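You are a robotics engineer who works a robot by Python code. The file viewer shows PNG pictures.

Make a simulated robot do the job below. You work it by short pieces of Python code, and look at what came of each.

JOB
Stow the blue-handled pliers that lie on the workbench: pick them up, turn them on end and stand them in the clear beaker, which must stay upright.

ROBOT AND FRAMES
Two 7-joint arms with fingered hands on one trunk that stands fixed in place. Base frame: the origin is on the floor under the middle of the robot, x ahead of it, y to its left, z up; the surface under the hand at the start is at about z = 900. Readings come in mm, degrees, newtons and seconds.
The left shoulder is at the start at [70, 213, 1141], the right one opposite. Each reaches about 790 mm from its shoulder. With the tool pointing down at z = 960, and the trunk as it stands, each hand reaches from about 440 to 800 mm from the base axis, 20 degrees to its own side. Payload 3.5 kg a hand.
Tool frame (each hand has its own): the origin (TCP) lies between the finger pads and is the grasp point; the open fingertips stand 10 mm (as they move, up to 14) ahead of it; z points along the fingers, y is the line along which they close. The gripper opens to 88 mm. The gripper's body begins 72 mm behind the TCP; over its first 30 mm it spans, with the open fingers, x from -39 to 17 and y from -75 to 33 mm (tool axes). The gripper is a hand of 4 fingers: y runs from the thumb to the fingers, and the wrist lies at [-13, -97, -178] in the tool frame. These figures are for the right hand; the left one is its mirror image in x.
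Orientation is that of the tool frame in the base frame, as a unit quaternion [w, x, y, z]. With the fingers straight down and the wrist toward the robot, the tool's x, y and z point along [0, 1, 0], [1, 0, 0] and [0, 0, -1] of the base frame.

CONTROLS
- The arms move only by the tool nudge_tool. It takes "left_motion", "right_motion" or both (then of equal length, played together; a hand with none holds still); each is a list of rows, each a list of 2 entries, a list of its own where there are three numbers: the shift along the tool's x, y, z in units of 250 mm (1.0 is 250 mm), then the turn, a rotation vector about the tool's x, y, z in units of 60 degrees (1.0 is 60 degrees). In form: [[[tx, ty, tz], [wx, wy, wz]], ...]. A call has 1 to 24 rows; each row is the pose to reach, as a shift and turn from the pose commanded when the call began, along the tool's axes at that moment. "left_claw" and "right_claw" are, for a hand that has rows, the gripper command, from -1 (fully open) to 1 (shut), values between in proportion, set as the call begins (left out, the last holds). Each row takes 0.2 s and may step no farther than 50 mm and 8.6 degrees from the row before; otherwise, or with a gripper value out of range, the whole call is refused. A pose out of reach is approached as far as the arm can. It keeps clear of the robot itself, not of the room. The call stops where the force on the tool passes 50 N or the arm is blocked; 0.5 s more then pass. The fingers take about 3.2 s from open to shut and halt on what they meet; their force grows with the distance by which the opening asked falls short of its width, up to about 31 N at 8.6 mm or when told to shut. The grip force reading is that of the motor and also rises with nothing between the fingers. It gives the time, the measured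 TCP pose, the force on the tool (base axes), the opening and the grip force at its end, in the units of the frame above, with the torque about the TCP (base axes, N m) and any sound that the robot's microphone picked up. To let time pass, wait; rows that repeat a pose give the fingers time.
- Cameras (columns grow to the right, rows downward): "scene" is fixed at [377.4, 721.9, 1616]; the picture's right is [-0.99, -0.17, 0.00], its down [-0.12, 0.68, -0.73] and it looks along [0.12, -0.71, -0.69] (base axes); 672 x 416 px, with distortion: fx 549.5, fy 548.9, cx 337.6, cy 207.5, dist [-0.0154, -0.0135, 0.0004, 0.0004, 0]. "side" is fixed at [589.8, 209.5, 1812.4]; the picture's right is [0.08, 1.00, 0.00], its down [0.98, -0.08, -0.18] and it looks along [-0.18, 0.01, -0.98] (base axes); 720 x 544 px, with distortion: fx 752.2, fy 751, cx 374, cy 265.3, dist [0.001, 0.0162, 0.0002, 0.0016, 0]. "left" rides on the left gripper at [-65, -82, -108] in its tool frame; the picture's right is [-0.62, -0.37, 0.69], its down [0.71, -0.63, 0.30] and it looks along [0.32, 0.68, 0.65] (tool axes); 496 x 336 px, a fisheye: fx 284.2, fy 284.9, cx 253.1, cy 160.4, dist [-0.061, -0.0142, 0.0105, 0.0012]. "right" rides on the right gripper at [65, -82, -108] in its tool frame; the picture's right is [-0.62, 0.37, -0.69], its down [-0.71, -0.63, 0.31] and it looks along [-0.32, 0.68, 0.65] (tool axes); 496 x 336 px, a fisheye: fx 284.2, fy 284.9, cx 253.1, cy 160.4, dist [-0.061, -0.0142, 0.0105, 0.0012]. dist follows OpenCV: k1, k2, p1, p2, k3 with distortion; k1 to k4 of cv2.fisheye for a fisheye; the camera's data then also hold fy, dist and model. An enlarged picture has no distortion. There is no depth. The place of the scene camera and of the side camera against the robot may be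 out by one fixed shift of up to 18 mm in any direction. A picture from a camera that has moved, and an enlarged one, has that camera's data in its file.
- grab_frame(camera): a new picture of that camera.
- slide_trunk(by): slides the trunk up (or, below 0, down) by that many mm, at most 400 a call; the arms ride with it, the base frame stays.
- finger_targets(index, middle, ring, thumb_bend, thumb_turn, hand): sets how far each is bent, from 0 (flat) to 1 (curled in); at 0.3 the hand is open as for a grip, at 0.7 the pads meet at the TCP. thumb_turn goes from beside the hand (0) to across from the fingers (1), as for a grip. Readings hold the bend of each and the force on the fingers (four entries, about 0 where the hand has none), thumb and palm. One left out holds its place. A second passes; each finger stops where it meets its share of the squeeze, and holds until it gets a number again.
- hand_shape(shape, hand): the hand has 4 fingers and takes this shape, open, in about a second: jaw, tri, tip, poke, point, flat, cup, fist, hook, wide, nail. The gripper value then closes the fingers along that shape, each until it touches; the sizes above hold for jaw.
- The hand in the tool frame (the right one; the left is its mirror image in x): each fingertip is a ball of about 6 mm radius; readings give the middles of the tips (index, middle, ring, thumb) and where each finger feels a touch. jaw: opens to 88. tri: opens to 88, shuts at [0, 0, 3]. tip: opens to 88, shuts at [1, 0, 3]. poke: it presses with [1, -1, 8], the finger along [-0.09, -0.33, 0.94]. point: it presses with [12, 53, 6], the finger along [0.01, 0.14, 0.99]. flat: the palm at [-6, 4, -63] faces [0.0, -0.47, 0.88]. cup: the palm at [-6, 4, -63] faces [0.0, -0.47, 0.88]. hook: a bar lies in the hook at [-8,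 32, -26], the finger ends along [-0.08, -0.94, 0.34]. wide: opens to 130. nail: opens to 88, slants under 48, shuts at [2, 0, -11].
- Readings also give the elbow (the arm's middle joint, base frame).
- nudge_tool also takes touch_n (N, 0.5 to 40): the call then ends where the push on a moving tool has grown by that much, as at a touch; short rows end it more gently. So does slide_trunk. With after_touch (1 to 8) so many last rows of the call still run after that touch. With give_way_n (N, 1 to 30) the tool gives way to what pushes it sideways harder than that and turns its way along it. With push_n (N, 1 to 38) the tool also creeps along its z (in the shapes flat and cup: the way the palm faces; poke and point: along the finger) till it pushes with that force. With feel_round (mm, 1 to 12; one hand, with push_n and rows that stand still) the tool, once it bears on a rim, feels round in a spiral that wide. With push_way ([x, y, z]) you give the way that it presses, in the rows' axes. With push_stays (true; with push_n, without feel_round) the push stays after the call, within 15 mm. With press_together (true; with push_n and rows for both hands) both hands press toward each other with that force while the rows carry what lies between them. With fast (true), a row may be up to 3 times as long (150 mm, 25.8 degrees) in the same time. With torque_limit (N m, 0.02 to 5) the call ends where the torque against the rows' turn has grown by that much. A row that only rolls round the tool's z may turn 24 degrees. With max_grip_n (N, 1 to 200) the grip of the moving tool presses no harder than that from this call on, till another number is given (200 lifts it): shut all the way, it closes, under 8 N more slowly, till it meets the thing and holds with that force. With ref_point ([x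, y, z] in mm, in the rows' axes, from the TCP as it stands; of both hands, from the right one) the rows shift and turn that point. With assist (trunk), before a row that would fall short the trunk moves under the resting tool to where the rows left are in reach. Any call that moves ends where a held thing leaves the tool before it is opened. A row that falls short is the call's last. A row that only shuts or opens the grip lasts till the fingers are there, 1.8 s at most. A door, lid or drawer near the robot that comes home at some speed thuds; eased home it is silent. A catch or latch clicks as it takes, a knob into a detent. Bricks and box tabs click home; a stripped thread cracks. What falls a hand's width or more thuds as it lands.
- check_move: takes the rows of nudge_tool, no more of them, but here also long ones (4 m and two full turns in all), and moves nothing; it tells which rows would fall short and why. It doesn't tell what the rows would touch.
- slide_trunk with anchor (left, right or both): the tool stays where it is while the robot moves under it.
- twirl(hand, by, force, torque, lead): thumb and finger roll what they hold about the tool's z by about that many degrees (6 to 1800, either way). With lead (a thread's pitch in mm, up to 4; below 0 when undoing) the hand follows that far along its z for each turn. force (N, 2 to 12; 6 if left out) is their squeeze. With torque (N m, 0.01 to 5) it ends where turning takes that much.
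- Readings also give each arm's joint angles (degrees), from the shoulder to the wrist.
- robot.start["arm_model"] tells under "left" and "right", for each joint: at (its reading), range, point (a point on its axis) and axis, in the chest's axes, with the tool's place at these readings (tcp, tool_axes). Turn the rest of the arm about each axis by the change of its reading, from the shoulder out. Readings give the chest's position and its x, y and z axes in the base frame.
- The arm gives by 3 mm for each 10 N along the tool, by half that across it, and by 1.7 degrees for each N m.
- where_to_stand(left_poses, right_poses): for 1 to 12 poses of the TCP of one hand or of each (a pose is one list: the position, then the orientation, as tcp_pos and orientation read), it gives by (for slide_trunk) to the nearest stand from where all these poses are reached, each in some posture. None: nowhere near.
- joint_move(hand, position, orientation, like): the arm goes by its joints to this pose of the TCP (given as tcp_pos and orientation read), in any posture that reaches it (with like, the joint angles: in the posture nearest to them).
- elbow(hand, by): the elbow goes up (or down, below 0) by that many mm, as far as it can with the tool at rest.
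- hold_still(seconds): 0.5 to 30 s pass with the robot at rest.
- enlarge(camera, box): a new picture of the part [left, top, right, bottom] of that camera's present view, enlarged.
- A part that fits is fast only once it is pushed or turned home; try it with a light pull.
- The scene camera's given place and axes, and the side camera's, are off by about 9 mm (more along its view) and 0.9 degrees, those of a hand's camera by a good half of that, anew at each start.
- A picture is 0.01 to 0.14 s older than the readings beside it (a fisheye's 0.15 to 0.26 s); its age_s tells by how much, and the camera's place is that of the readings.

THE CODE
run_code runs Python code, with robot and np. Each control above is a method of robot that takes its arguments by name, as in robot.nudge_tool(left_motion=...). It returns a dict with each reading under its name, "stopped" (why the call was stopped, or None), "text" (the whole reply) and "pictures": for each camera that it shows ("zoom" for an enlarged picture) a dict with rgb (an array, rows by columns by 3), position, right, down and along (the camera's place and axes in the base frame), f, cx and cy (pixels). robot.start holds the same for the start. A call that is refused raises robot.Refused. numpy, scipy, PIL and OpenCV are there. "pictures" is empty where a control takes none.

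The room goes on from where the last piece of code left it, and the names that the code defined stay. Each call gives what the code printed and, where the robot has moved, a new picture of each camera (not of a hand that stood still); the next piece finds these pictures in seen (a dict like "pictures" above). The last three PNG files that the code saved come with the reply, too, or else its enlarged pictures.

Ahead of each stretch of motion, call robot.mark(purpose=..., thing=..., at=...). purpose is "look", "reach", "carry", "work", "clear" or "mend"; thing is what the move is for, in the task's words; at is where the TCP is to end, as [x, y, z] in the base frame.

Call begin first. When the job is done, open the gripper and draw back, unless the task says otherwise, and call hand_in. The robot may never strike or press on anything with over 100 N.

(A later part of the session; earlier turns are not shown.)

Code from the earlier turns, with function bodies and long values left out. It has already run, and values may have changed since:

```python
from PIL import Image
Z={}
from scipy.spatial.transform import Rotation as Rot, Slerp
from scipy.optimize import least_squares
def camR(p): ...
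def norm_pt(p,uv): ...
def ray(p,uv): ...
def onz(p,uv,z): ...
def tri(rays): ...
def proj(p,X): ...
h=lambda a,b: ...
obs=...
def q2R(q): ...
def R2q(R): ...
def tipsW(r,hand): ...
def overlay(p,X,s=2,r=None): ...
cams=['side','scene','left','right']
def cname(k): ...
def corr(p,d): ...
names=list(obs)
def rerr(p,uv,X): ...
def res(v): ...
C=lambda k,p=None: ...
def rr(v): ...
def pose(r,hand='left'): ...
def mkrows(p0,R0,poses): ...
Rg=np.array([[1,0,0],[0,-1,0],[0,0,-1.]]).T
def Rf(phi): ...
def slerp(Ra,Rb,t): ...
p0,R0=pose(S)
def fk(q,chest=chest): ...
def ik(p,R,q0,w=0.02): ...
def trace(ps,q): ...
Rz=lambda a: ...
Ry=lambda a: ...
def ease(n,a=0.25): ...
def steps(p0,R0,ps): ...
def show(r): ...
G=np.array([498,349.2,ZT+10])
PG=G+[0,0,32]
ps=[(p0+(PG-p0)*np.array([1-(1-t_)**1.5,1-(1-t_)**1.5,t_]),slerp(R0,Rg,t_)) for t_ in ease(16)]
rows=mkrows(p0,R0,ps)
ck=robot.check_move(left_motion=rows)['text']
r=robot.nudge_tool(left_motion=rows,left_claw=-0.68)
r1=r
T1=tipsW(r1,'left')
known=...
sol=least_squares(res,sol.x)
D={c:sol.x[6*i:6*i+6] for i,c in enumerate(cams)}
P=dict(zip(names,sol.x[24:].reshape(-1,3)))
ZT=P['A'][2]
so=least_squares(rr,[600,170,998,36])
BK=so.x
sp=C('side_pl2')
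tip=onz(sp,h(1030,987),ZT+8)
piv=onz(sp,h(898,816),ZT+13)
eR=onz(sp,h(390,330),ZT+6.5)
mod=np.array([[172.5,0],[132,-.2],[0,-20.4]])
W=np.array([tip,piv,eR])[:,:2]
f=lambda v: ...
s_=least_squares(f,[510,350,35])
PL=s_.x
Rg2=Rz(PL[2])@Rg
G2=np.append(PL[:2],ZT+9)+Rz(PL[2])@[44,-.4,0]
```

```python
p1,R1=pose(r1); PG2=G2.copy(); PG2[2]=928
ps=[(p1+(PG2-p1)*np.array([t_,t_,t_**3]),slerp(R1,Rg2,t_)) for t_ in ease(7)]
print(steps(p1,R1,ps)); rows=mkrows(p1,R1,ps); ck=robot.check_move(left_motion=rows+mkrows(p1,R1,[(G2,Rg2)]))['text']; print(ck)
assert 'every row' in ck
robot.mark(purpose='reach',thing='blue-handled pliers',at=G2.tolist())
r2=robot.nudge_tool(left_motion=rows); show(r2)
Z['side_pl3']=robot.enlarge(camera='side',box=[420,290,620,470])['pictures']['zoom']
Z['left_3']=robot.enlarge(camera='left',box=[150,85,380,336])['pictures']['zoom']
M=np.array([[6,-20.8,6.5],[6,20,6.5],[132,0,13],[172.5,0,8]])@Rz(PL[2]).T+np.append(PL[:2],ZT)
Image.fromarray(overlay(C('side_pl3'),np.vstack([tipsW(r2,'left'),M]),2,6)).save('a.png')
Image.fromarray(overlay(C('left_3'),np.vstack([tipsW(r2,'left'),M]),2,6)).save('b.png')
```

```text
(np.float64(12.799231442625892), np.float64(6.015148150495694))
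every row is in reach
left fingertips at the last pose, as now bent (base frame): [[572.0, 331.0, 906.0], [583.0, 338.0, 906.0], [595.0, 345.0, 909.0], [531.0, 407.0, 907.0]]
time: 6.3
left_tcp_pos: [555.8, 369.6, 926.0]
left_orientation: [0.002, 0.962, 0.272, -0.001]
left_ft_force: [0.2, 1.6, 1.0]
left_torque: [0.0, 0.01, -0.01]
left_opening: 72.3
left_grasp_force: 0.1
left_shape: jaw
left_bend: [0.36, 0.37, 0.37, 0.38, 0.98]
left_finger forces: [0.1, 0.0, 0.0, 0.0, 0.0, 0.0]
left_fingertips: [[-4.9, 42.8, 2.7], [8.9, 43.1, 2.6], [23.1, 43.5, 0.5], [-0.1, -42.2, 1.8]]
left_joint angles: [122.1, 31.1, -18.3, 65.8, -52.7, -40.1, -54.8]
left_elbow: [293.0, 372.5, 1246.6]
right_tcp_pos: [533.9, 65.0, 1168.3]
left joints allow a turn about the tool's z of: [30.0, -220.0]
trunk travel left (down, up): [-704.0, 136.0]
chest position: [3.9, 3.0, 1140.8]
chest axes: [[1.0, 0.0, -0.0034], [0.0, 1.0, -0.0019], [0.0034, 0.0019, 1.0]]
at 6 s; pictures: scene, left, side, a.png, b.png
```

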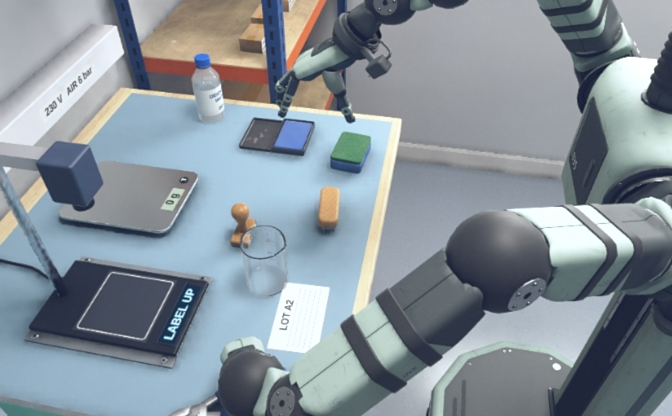

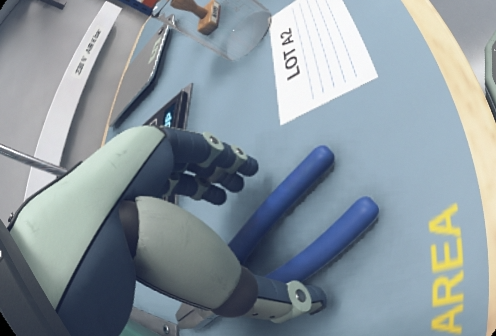

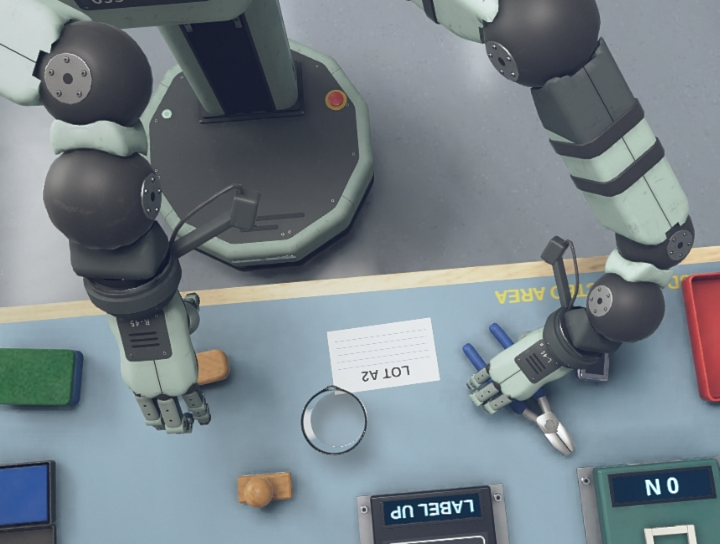

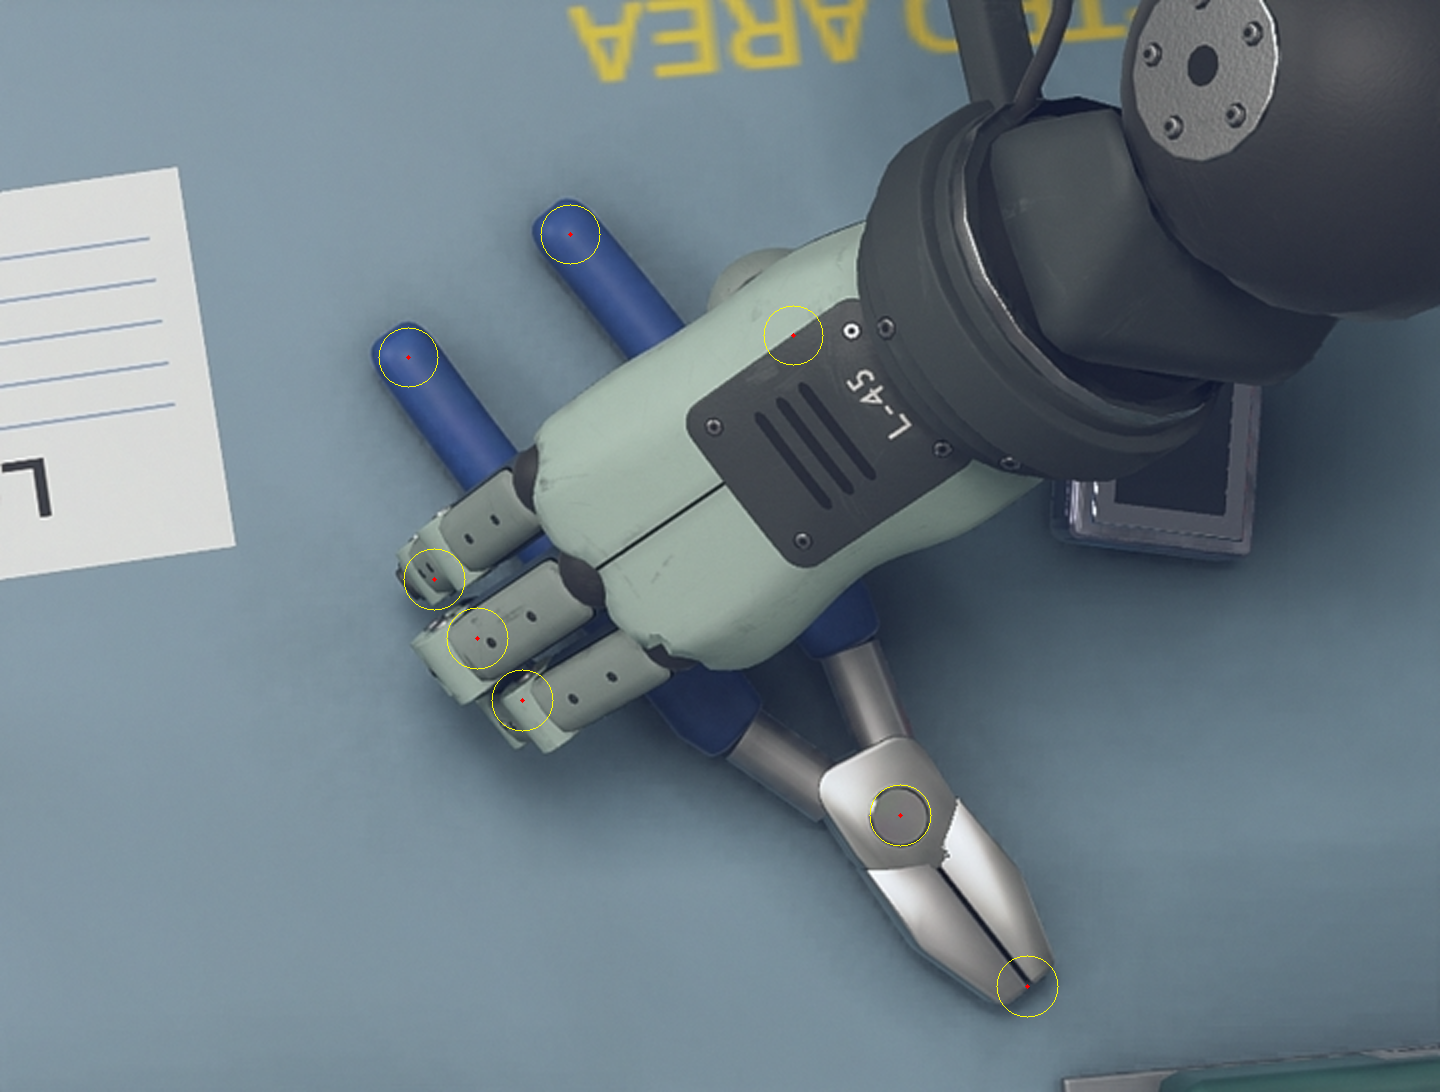

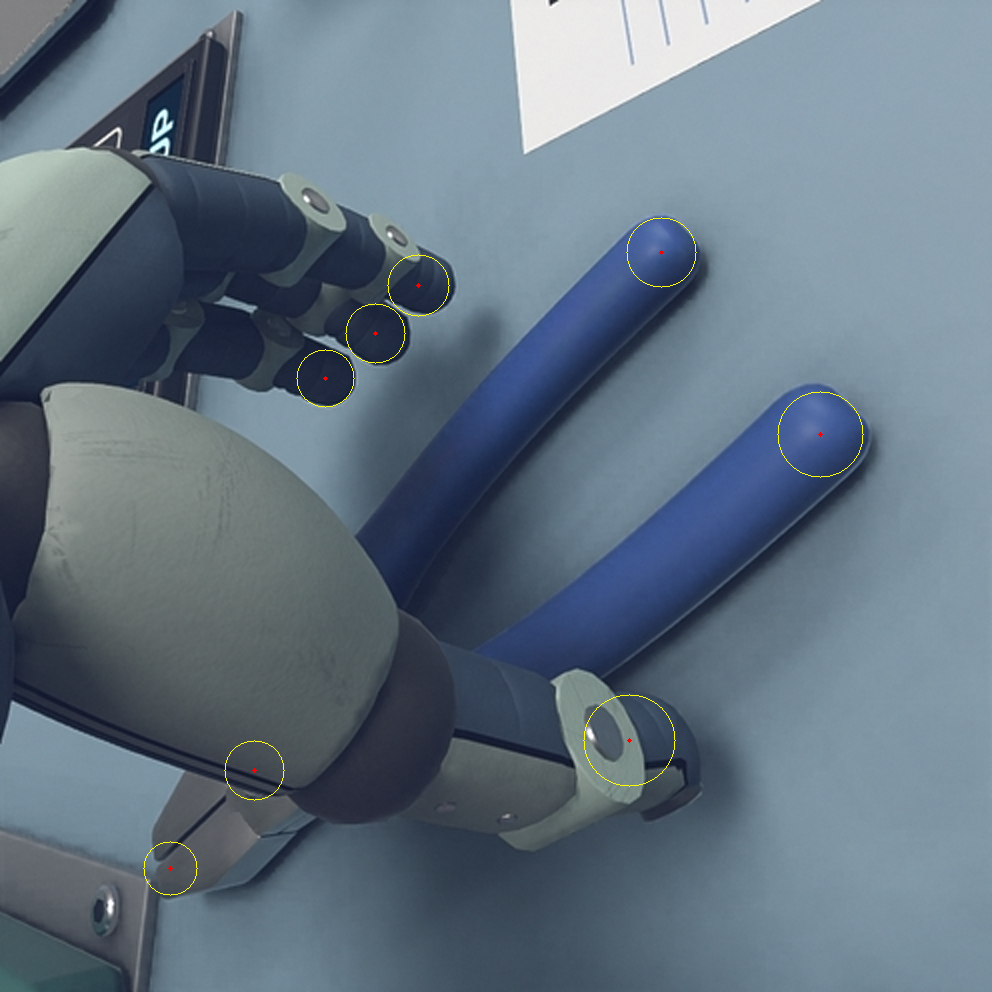

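```python
p2,R2=pose(r2)
dz=[4,8,11,12.5,14,15,16,17,18,19,20,21]
ps=[(p2+np.array([-3,-0.3,0])*min(1,d/11)-[0,0,d],R2) for d in dz]
r3=robot.nudge_tool(left_motion=mkrows(p2,R2,ps),touch_n=2.5); show(r3)
```

```text
time: 9.2
left_tcp_pos: [549.5, 369.4, 909.2]
left_orientation: [0.003, 0.962, 0.272, 0.0]
left_ft_force: [0.6, 0.5, 1.3]
left_torque: [-0.07, -0.03, 0.01]
left_opening: 72.4
left_grasp_force: 0.0
left_shape: jaw
left_bend: [0.36, 0.37, 0.37, 0.38, 0.98]
left_finger forces: [0.1, 1.2, 0.0, 0.1, 0.1, 0.0]
left_fingertips: [[-4.9, 42.8, 2.7], [8.9, 43.1, 2.6], [23.1, 43.5, 0.5], [-0.1, -42.2, 1.8]]
left_touch: [-, [8.2, 43.8, 9.5], -, -]
left_joint angles: [120.7, 30.9, -18.9, 67.2, -52.7, -37.7, -56.5]
left_elbow: [298.3, 372.2, 1244.7]
right_tcp_pos: [534.0, 65.0, 1168.1]
left joints allow a turn about the tool's z of: [30.0, -220.0]
trunk travel left (down, up): [-704.0, 136.0]
chest position: [3.8, 3.0, 1140.8]
chest axes: [[1.0, 0.0, -0.0033], [0.0, 1.0, -0.0019], [0.0033, 0.0019, 1.0]]
stopped in row 12 (left hand): the force on the tool changed by as much as was asked; the commanded pose now lies on the row's line, as far along as the tool got
at 9 s; pictures: scene, left, side
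```

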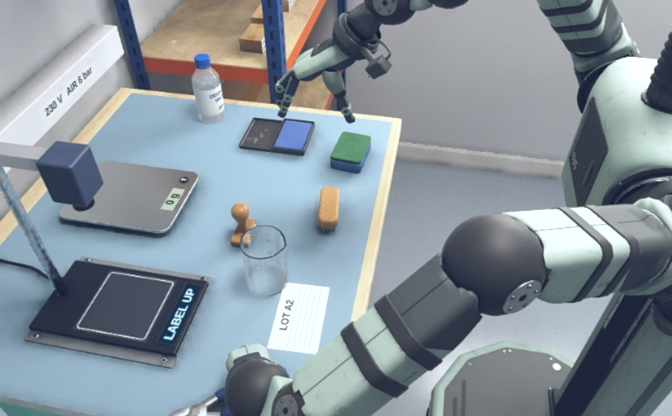

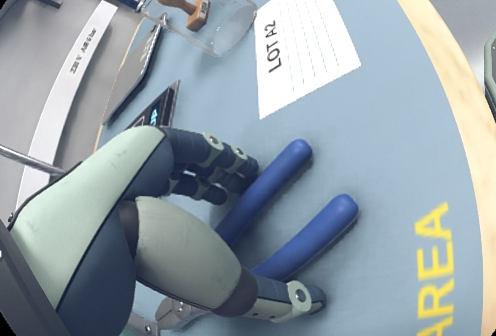

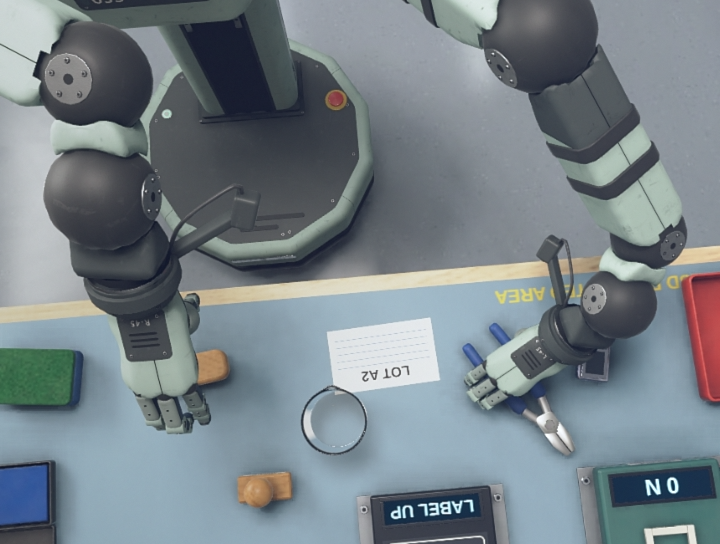

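```python
r4=robot.nudge_tool(left_motion=[[[0,0,-0.4/250],[0,0,0]]]*2,left_claw=1); show(r4)
Z['left_4']=robot.enlarge(camera='left',box=[130,85,380,336])['pictures']['zoom']
Image.fromarray(overlay(C('left_4'),tipsW(r4,'left'),2)).save('b.png')
```

```text
time: 11.1
left_tcp_pos: [549.8, 369.4, 910.4]
left_orientation: [0.001, 0.963, 0.271, -0.001]
left_ft_force: [0.7, 0.2, 1.4]
left_torque: [0.09, 0.01, -0.11]
left_opening: 40.8
left_grasp_force: 31.3
left_shape: jaw
left_bend: [0.47, 0.47, 0.49, 0.55, 1.0]
left_finger forces: [17.5, 8.5, 3.9, 0.0, 30.5, 0.0]
left_fingertips: [[-4.5, 31.0, 3.4], [10.3, 30.8, 3.5], [23.8, 30.0, 0.0], [0.1, -29.0, 3.1]]
left_touch: [[-4.1, 28.8, 3.3], [9.9, 28.3, 2.7], [23.1, 26.5, 1.0], [0.7, -25.7, 2.7]]
left_joint angles: [120.6, 30.9, -18.9, 66.7, -52.7, -38.1, -56.4]
left_elbow: [297.1, 373.2, 1243.4]
right_tcp_pos: [533.7, 64.9, 1168.3]
left joints allow a turn about the tool's z of: [30.0, -220.0]
trunk travel left (down, up): [-704.0, 136.0]
chest position: [3.6, 2.8, 1140.9]
chest axes: [[1.0, 0.0001, -0.0031], [-0.0001, 1.0, -0.0017], [0.0031, 0.0017, 1.0]]
at 11 s; pictures: scene, left, side, b.png
```

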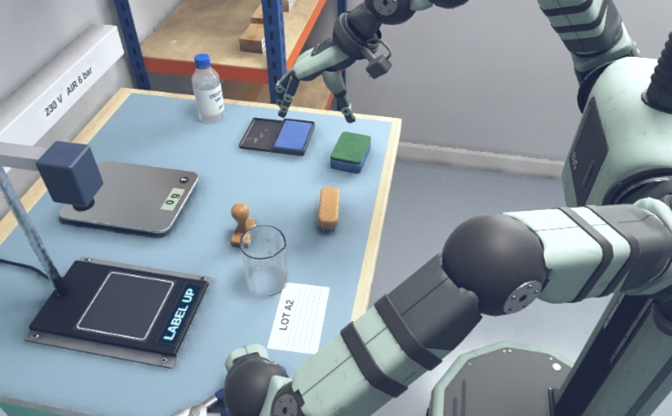

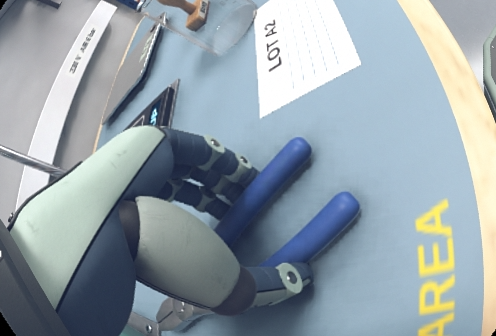

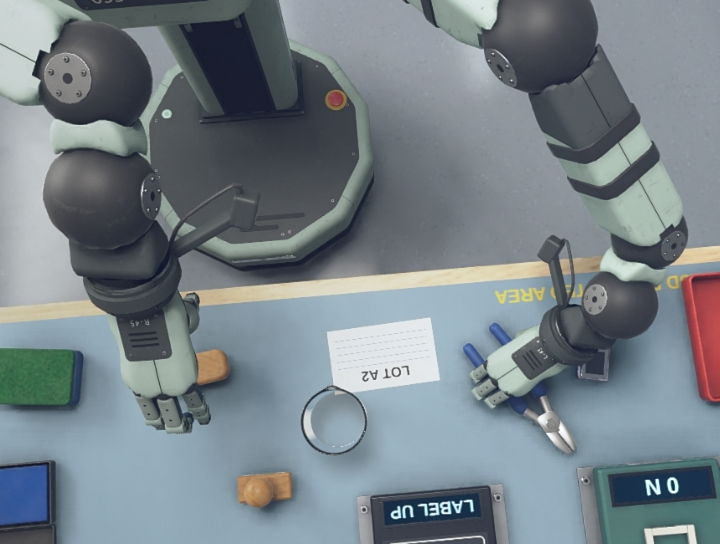

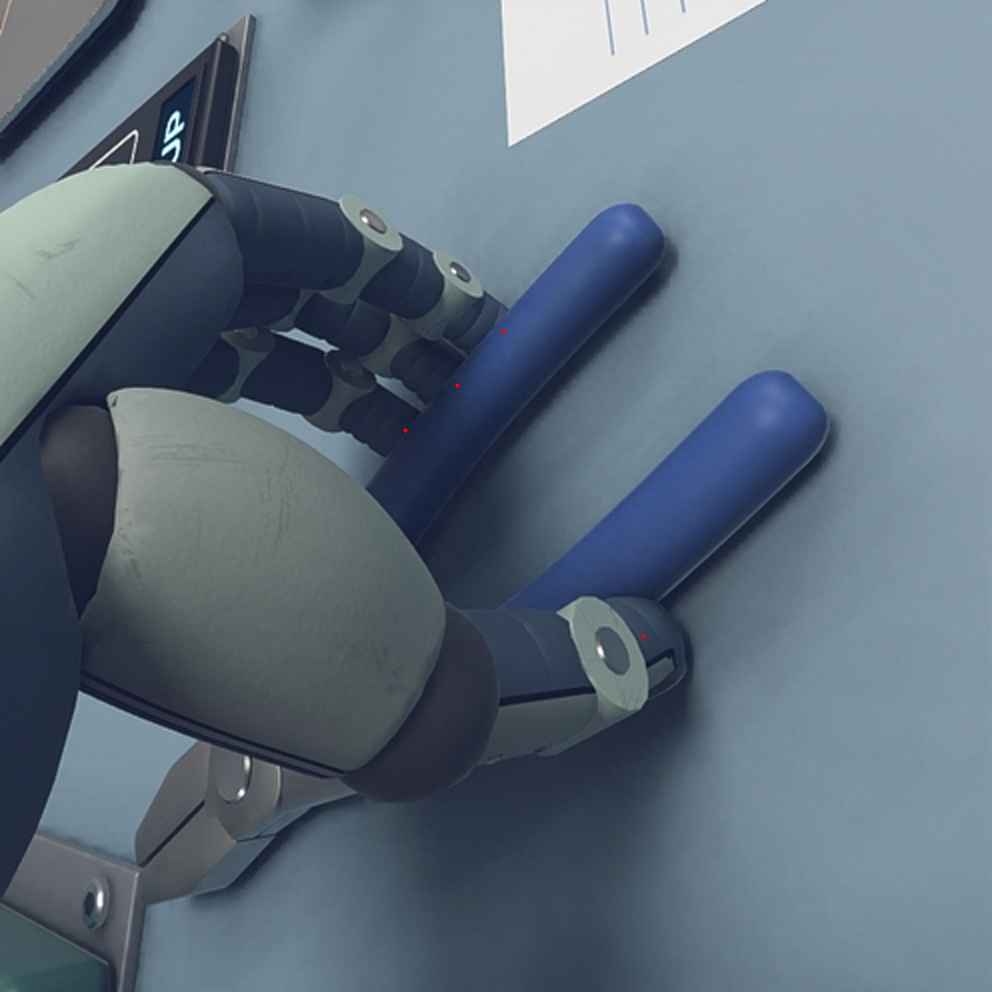

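```python
p4,R4=pose(r4)
robot.mark(purpose='carry',thing='blue-handled pliers',at=[599.5,169.2,1035])
ps=[(p4+[0,0,55*t_],R4) for t_ in ease(7,0.4)]
r5=robot.nudge_tool(left_motion=mkrows(p4,R4,ps)); show(r5)
Z['left_5']=robot.enlarge(camera='left',box=[130,85,380,336])['pictures']['zoom']
Image.fromarray(overlay(C('left_5'),tipsW(r5,'left'),2)).save('b.png')
```

```text
time: 13.0
left_tcp_pos: [549.7, 370.1, 963.2]
left_orientation: [0.002, 0.962, 0.271, -0.002]
left_ft_force: [-0.7, 0.8, -2.1]
left_torque: [-0.02, 0.05, 0.01]
left_opening: 39.7
left_grasp_force: 31.0
left_shape: jaw
left_bend: [0.47, 0.47, 0.49, 0.55, 1.0]
left_finger forces: [17.2, 9.0, 3.4, 0.0, 29.4, 0.0]
left_fingertips: [[-4.5, 31.0, 3.4], [10.3, 30.8, 3.5], [23.4, 29.6, -0.7], [-1.0, -30.2, 3.8]]
left_touch: [[-3.8, 28.4, 4.1], [10.0, 27.8, 3.1], [23.5, 26.2, 2.2], [-0.3, -26.1, 3.4]]
left_joint angles: [128.1, 30.3, -20.3, 68.1, -53.5, -43.0, -52.8]
left_elbow: [284.2, 372.4, 1275.8]
right_tcp_pos: [534.3, 66.1, 1169.0]
left joints allow a turn about the tool's z of: [30.0, -220.0]
trunk travel left (down, up): [-704.0, 136.0]
chest position: [4.4, 2.2, 1141.8]
chest axes: [[1.0, 0.0, -0.0036], [0.0, 1.0, -0.0023], [0.0036, 0.0023, 1.0]]
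at 13 s; pictures: scene, left, side, b.png
```

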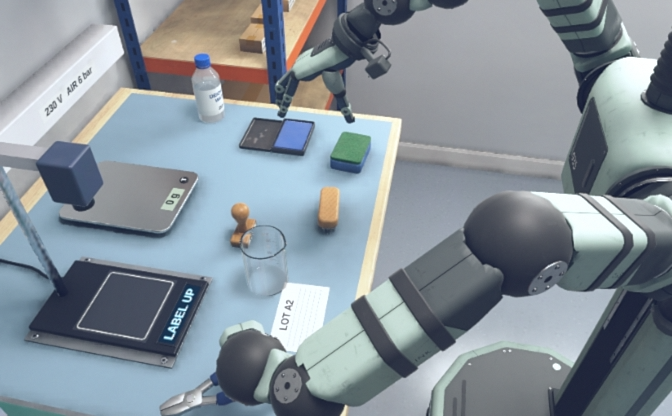

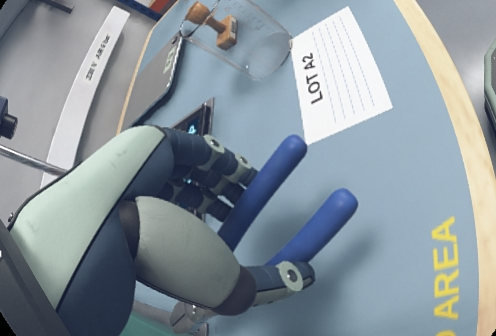

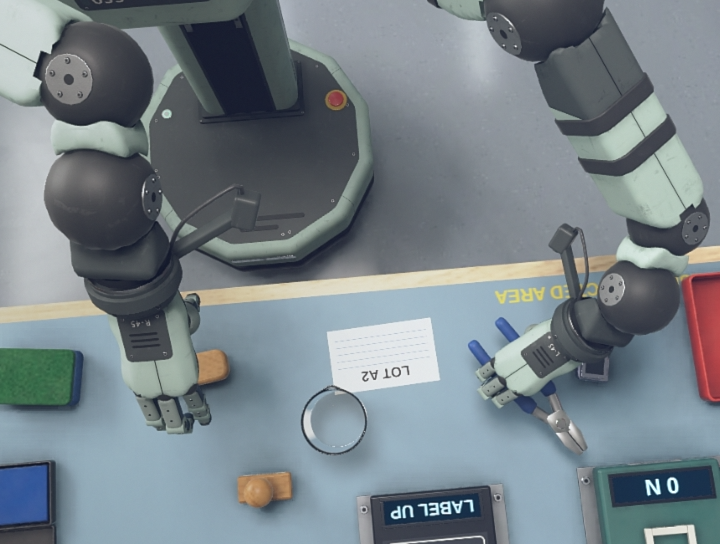

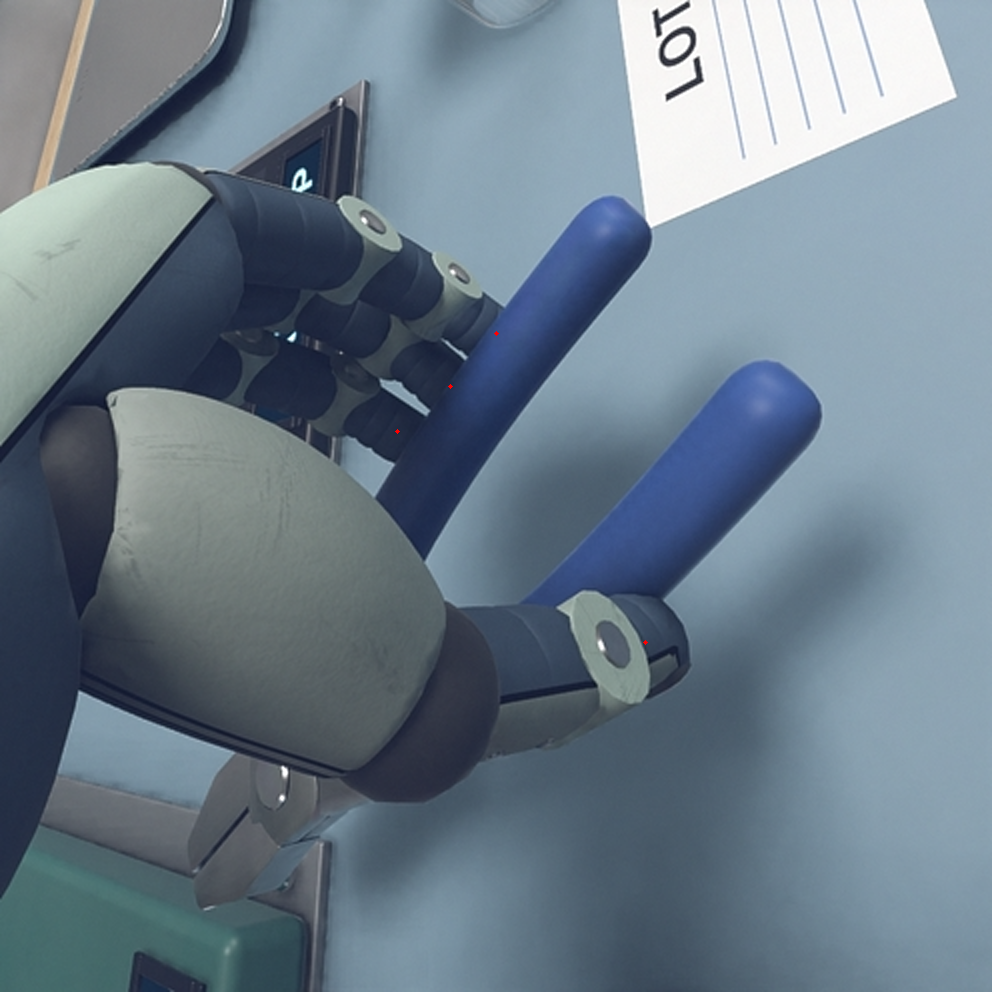

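```python
p5,R5=pose(r5); A=np.array([598,172,1152.])
ps=[(p5+(A-p5)*np.array([t_**1.5,t_**1.9,1-(1-t_)**1.9]),Rz((120-31.5)*(1-(1-t_)**1.2))@Rz(31.5)@Ry(85*t_)@Rz(-31.5)@R5) for t_ in ease(22,0.2)]
print(steps(p5,R5,ps)); print(np.round([p+R@[131,0,15] for p,R in ps[::3]]))
rows=mkrows(p5,R5,ps); ck=robot.check_move(left_motion=rows)['text']; print(ck)
assert 'every row' in ck
r6=robot.nudge_tool(left_motion=rows); show(r6)
Z['left_6']=robot.enlarge(camera='left',box=[130,85,380,336])['pictures']['zoom']
Z['right_6']=robot.enlarge(camera='right',box=[30,0,230,190])['pictures']['zoom']
Z['scene_6']=robot.enlarge(camera='scene',box=[170,100,370,310])['pictures']['zoom']
for k,n in (('left_6','a'),('right_6','b'),('scene_6','c')): Image.fromarray(overlay(C(k),tipsW(r6,'left'),2)).save(n+'.png')
```

```text
(np.float64(19.151603128800467), np.float64(7.537295915225003))
[[ 660.  440.  949.]
 [ 645.  453.  963.]
 [ 614.  452.  983.]
 [ 587.  419.  998.]
 [ 571.  360. 1008.]
 [ 573.  281. 1015.]
 [ 591.  200. 1019.]
 [ 600.  168. 1020.]]
every row is in reach
left fingertips at the last pose, as now bent (base frame): [[626.0, 184.0, 1156.0], [626.0, 185.0, 1142.0], [622.0, 187.0, 1130.0], [574.0, 153.0, 1153.0]]
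time: 17.7
left_tcp_pos: [596.7, 171.2, 1152.5]
left_orientation: [0.587, 0.368, 0.638, -0.335]
left_ft_force: [-0.2, -0.4, -1.6]
left_torque: [-0.02, -0.03, 0.0]
left_opening: 39.2
left_grasp_force: 30.8
left_shape: jaw
left_bend: [0.47, 0.47, 0.49, 0.55, 1.0]
left_finger forces: [16.5, 8.4, 4.3, 0.0, 28.8, 0.1]
left_fingertips: [[-5.7, 31.6, 3.0], [8.7, 31.0, 3.6], [23.1, 30.1, 1.4], [-1.0, -30.2, 3.8]]
left_touch: [[-6.2, 27.4, 4.1], [8.8, 28.7, 1.4], [22.0, 26.8, 2.3], [-2.0, -27.0, 2.7]]
left_joint angles: [146.6, 43.1, 12.3, 116.8, -27.4, 28.3, 22.7]
left_elbow: [213.6, 410.5, 1307.8]
right_tcp_pos: [534.1, 65.7, 1169.1]
left joints allow a turn about the tool's z of: [210.0, -220.0]
trunk travel left (down, up): [-704.0, 136.0]
chest position: [3.9, 2.5, 1140.6]
chest axes: [[1.0, 0.0, -0.0033], [0.0, 1.0, -0.0017], [0.0033, 0.0017, 1.0]]
at 18 s; pictures: scene, left, side, a.png, b.png, c.png
```

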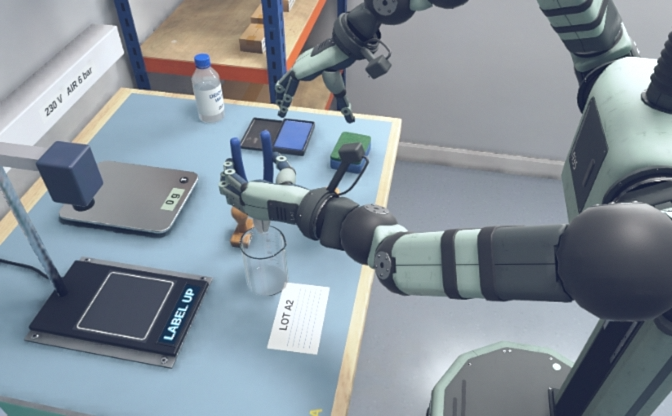

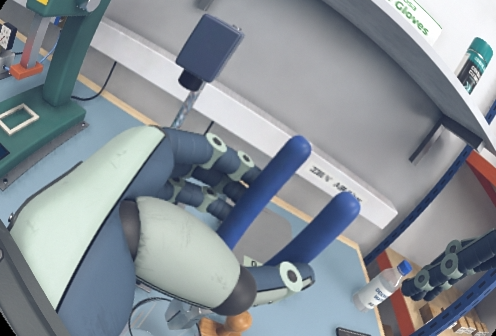

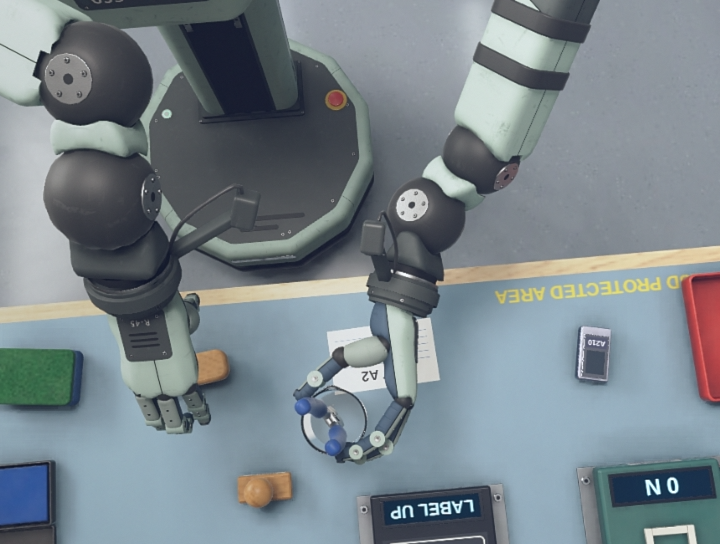

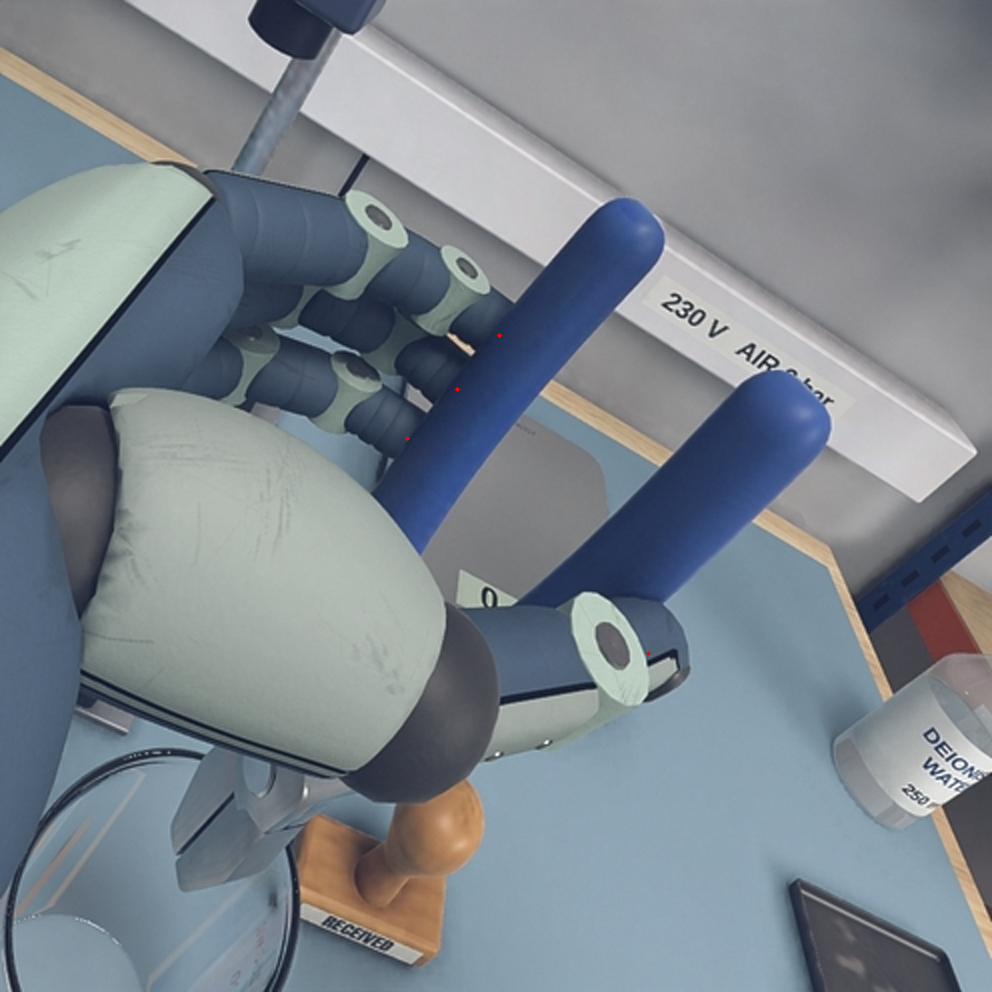

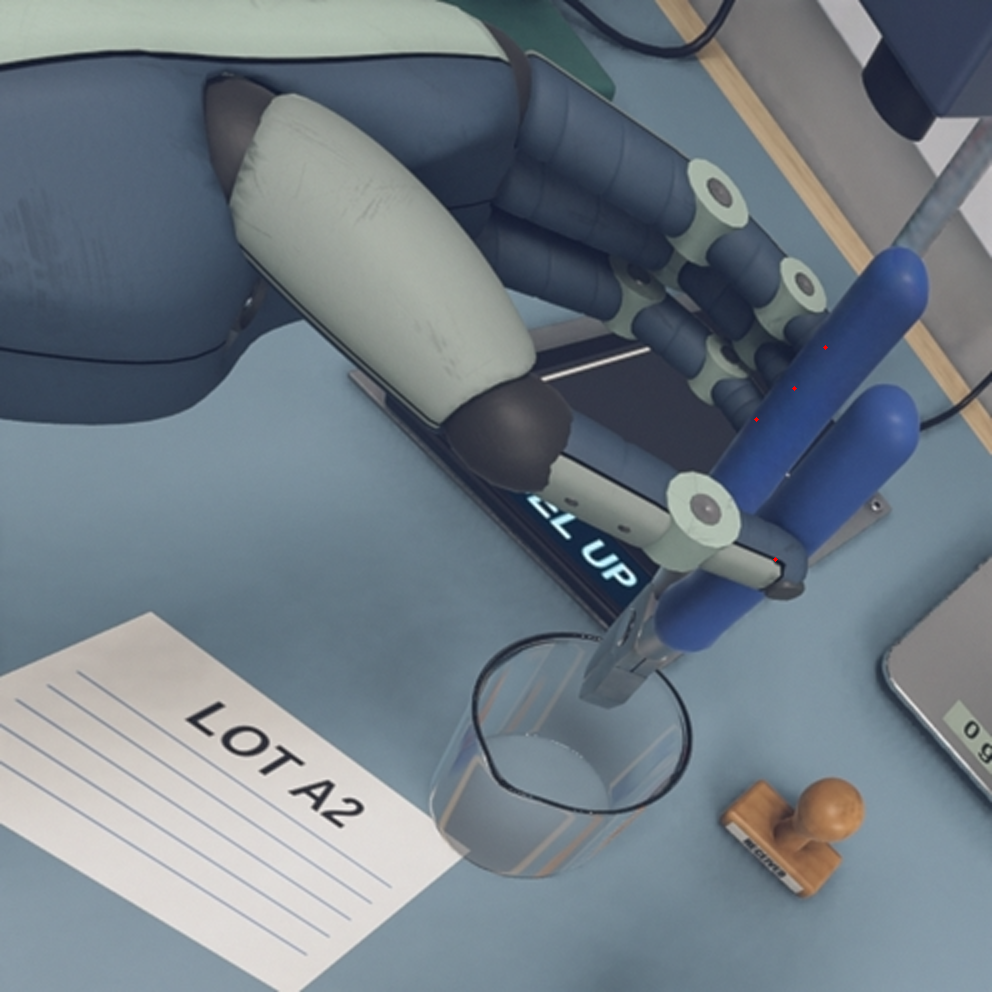

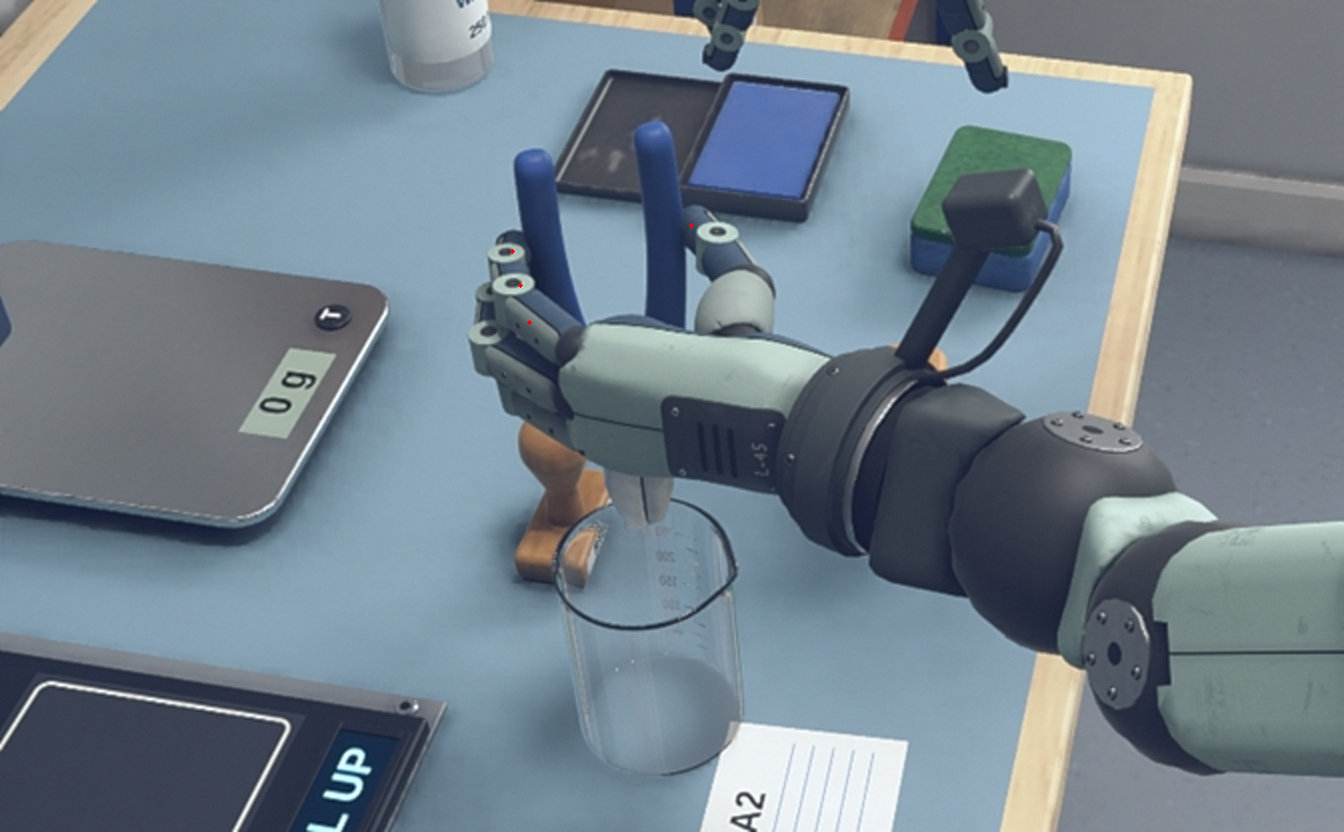

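```python
Z['side_6']=robot.enlarge(camera='side',box=[275,360,395,480])['pictures']['zoom']
t6=tri([ray(C('scene_6'),h(647,520)),ray(C('right_6'),h(601,695)),ray(C('left_6'),h(196,860))]); print('tip',t6)
hF=tri([ray(C('scene_6'),h(533,167)),ray(C('right_6'),h(897,280)),ray(C('left_6'),h(627,236))]); hT=tri([ray(C('scene_6'),h(653,140)),ray(C('right_6'),h(882,422)),ray(C('left_6'),h(783,419))]); print(hF,hT)
p6,R6=pose(r6); print('tool',R6.T@(t6[0]-p6),R6.T@(hF[0]-p6),R6.T@(hT[0]-p6))
a6=t6[0]-(hF[0]+hT[0])/2; print(a6,np.linalg.norm(a6))
circ=np.array([[BK[0]+BK[3]*np.cos(a),BK[1]+BK[3]*np.sin(a),BK[2]] for a in np.linspace(0,2*np.pi,24,endpoint=False)])
Image.fromarray(overlay(C('side_6'),np.vstack([circ,t6[0],hF[0],hT[0]]),2)).save('a.png')
```

```text
tip (array([ 595.58,  171.83, 1021.47]), [1.0, 1.0, 1.7])
(array([ 616.88,  178.22, 1189.66]), [0.5, 1.3, 1.5]) (array([ 582.42,  156.11, 1189.7 ]), [0.5, 1.1, 1.4])
tool [130.64  -1.25  10.13] [-37.28  21.14   0.93] [-37.65 -19.77   2.61]
[  -4.07    4.66 -168.21] 168.32628604117303
at 18 s; pictures: a.png
```

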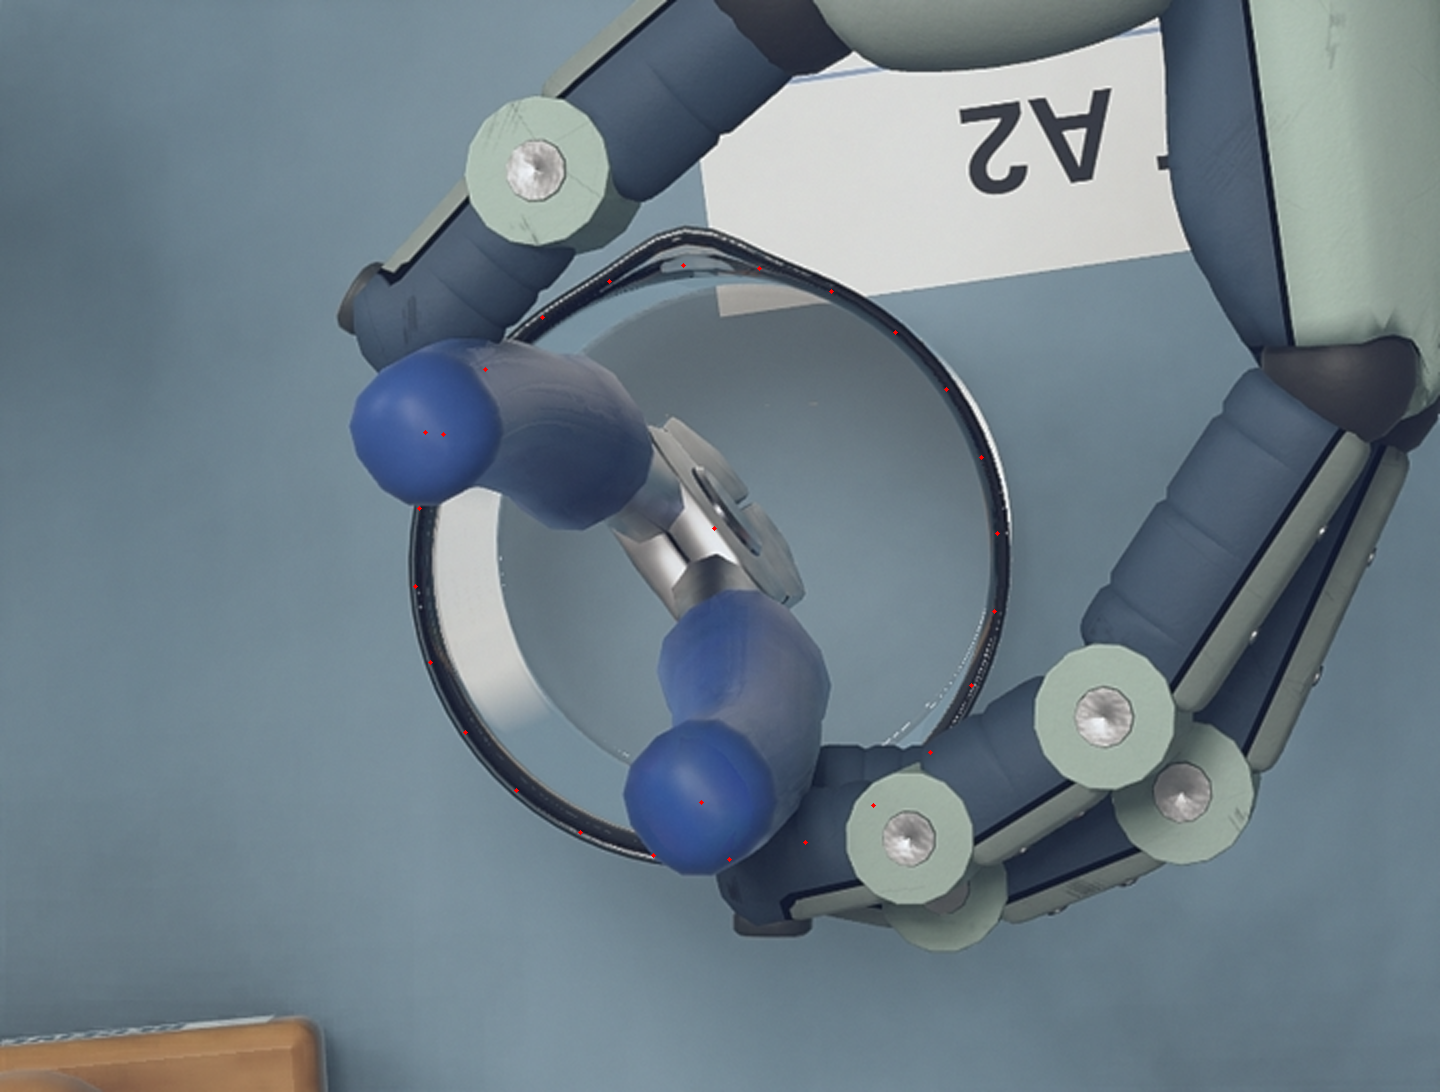

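```python
tipT=R6.T@(t6[0]-p6); wv=hF[0]-hT[0]; wv[2]=0; wv/=np.linalg.norm(wv); u=np.array([wv[1],-wv[0],0]); print(u)
lean=np.radians(10); aT=-(np.cos(lean)*np.array([0,0,1])+np.sin(lean)*u); an=a6/np.linalg.norm(a6)
cr=np.cross(an,aT); RE=Rot.from_rotvec(cr/np.linalg.norm(cr)*np.arcsin(np.linalg.norm(cr))).as_matrix()@R6
tipE=np.array([BK[0],BK[1],918.])-2*u
ps=[]
for t_ in ease(12,0.3):
    R=slerp(R6,RE,t_); tp=t6[0]+(tipE-t6[0])*np.array([min(1,2.5*t_),min(1,2.5*t_),t_]); ps.append((tp-R@tipT,R))
print(steps(p6,R6,ps),ps[-1][0]); rows=mkrows(p6,R6,ps); ck=robot.check_move(left_motion=rows)['text']; print(ck)
assert 'every row' in ck
robot.mark(purpose='carry',thing='blue-handled pliers',at=(ps[-1][0]-[0,0,14]).tolist())
r7=robot.nudge_tool(left_motion=rows); show(r7)
Z['side_7']=robot.enlarge(camera='side',box=[275,360,395,480])['pictures']['zoom']
Z['right_7']=robot.enlarge(camera='right',box=[55,70,175,190])['pictures']['zoom']
Z['left_7']=robot.enlarge(camera='left',box=[130,85,380,336])['pictures']['zoom']
for k,n in (('side_7','a'),('right_7','b'),('left_7','c')): Image.fromarray(overlay(C(k),circ,2)).save(n+'.png')
```

```text
[ 0.54 -0.84  0.  ]
(np.float64(12.764408182212723), np.float64(0.9430271702126336)) [ 608.7   154.66 1047.63]
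every row is in reach
left fingertips at the last pose, as now bent (base frame): [[639.0, 166.0, 1053.0], [637.0, 169.0, 1038.0], [634.0, 173.0, 1025.0], [586.0, 136.0, 1048.0]]
time: 20.5
left_tcp_pos: [610.8, 153.3, 1046.0]
left_orientation: [0.543, 0.391, 0.676, -0.309]
left_ft_force: [-0.8, -0.4, -1.5]
left_torque: [-0.04, 0.0, -0.02]
left_opening: 39.3
left_grasp_force: 30.9
left_shape: jaw
left_bend: [0.47, 0.48, 0.49, 0.55, 0.99]
left_finger forces: [16.8, 8.3, 4.0, 0.0, 28.5, 0.1]
left_fingertips: [[-4.7, 31.1, 2.6], [10.3, 31.6, 3.2], [23.3, 29.2, -0.1], [-1.0, -30.2, 3.8]]
left_touch: [[-4.8, 27.0, 3.1], [9.0, 28.1, 1.7], [21.5, 25.7, 1.3], [-1.1, -26.7, 3.3]]
left_joint angles: [129.3, 37.6, 13.9, 112.1, -34.3, 33.4, 14.0]
left_elbow: [273.9, 388.2, 1271.4]
right_tcp_pos: [534.2, 65.6, 1169.0]
left joints allow a turn about the tool's z of: [210.0, -240.0]
trunk travel left (down, up): [-704.0, 136.0]
chest position: [4.2, 2.4, 1140.6]
chest axes: [[1.0, 0.0, -0.0035], [0.0, 1.0, -0.0016], [0.0035, 0.0016, 1.0]]
at 20 s; pictures: scene, left, side, a.png, b.png, c.png
```

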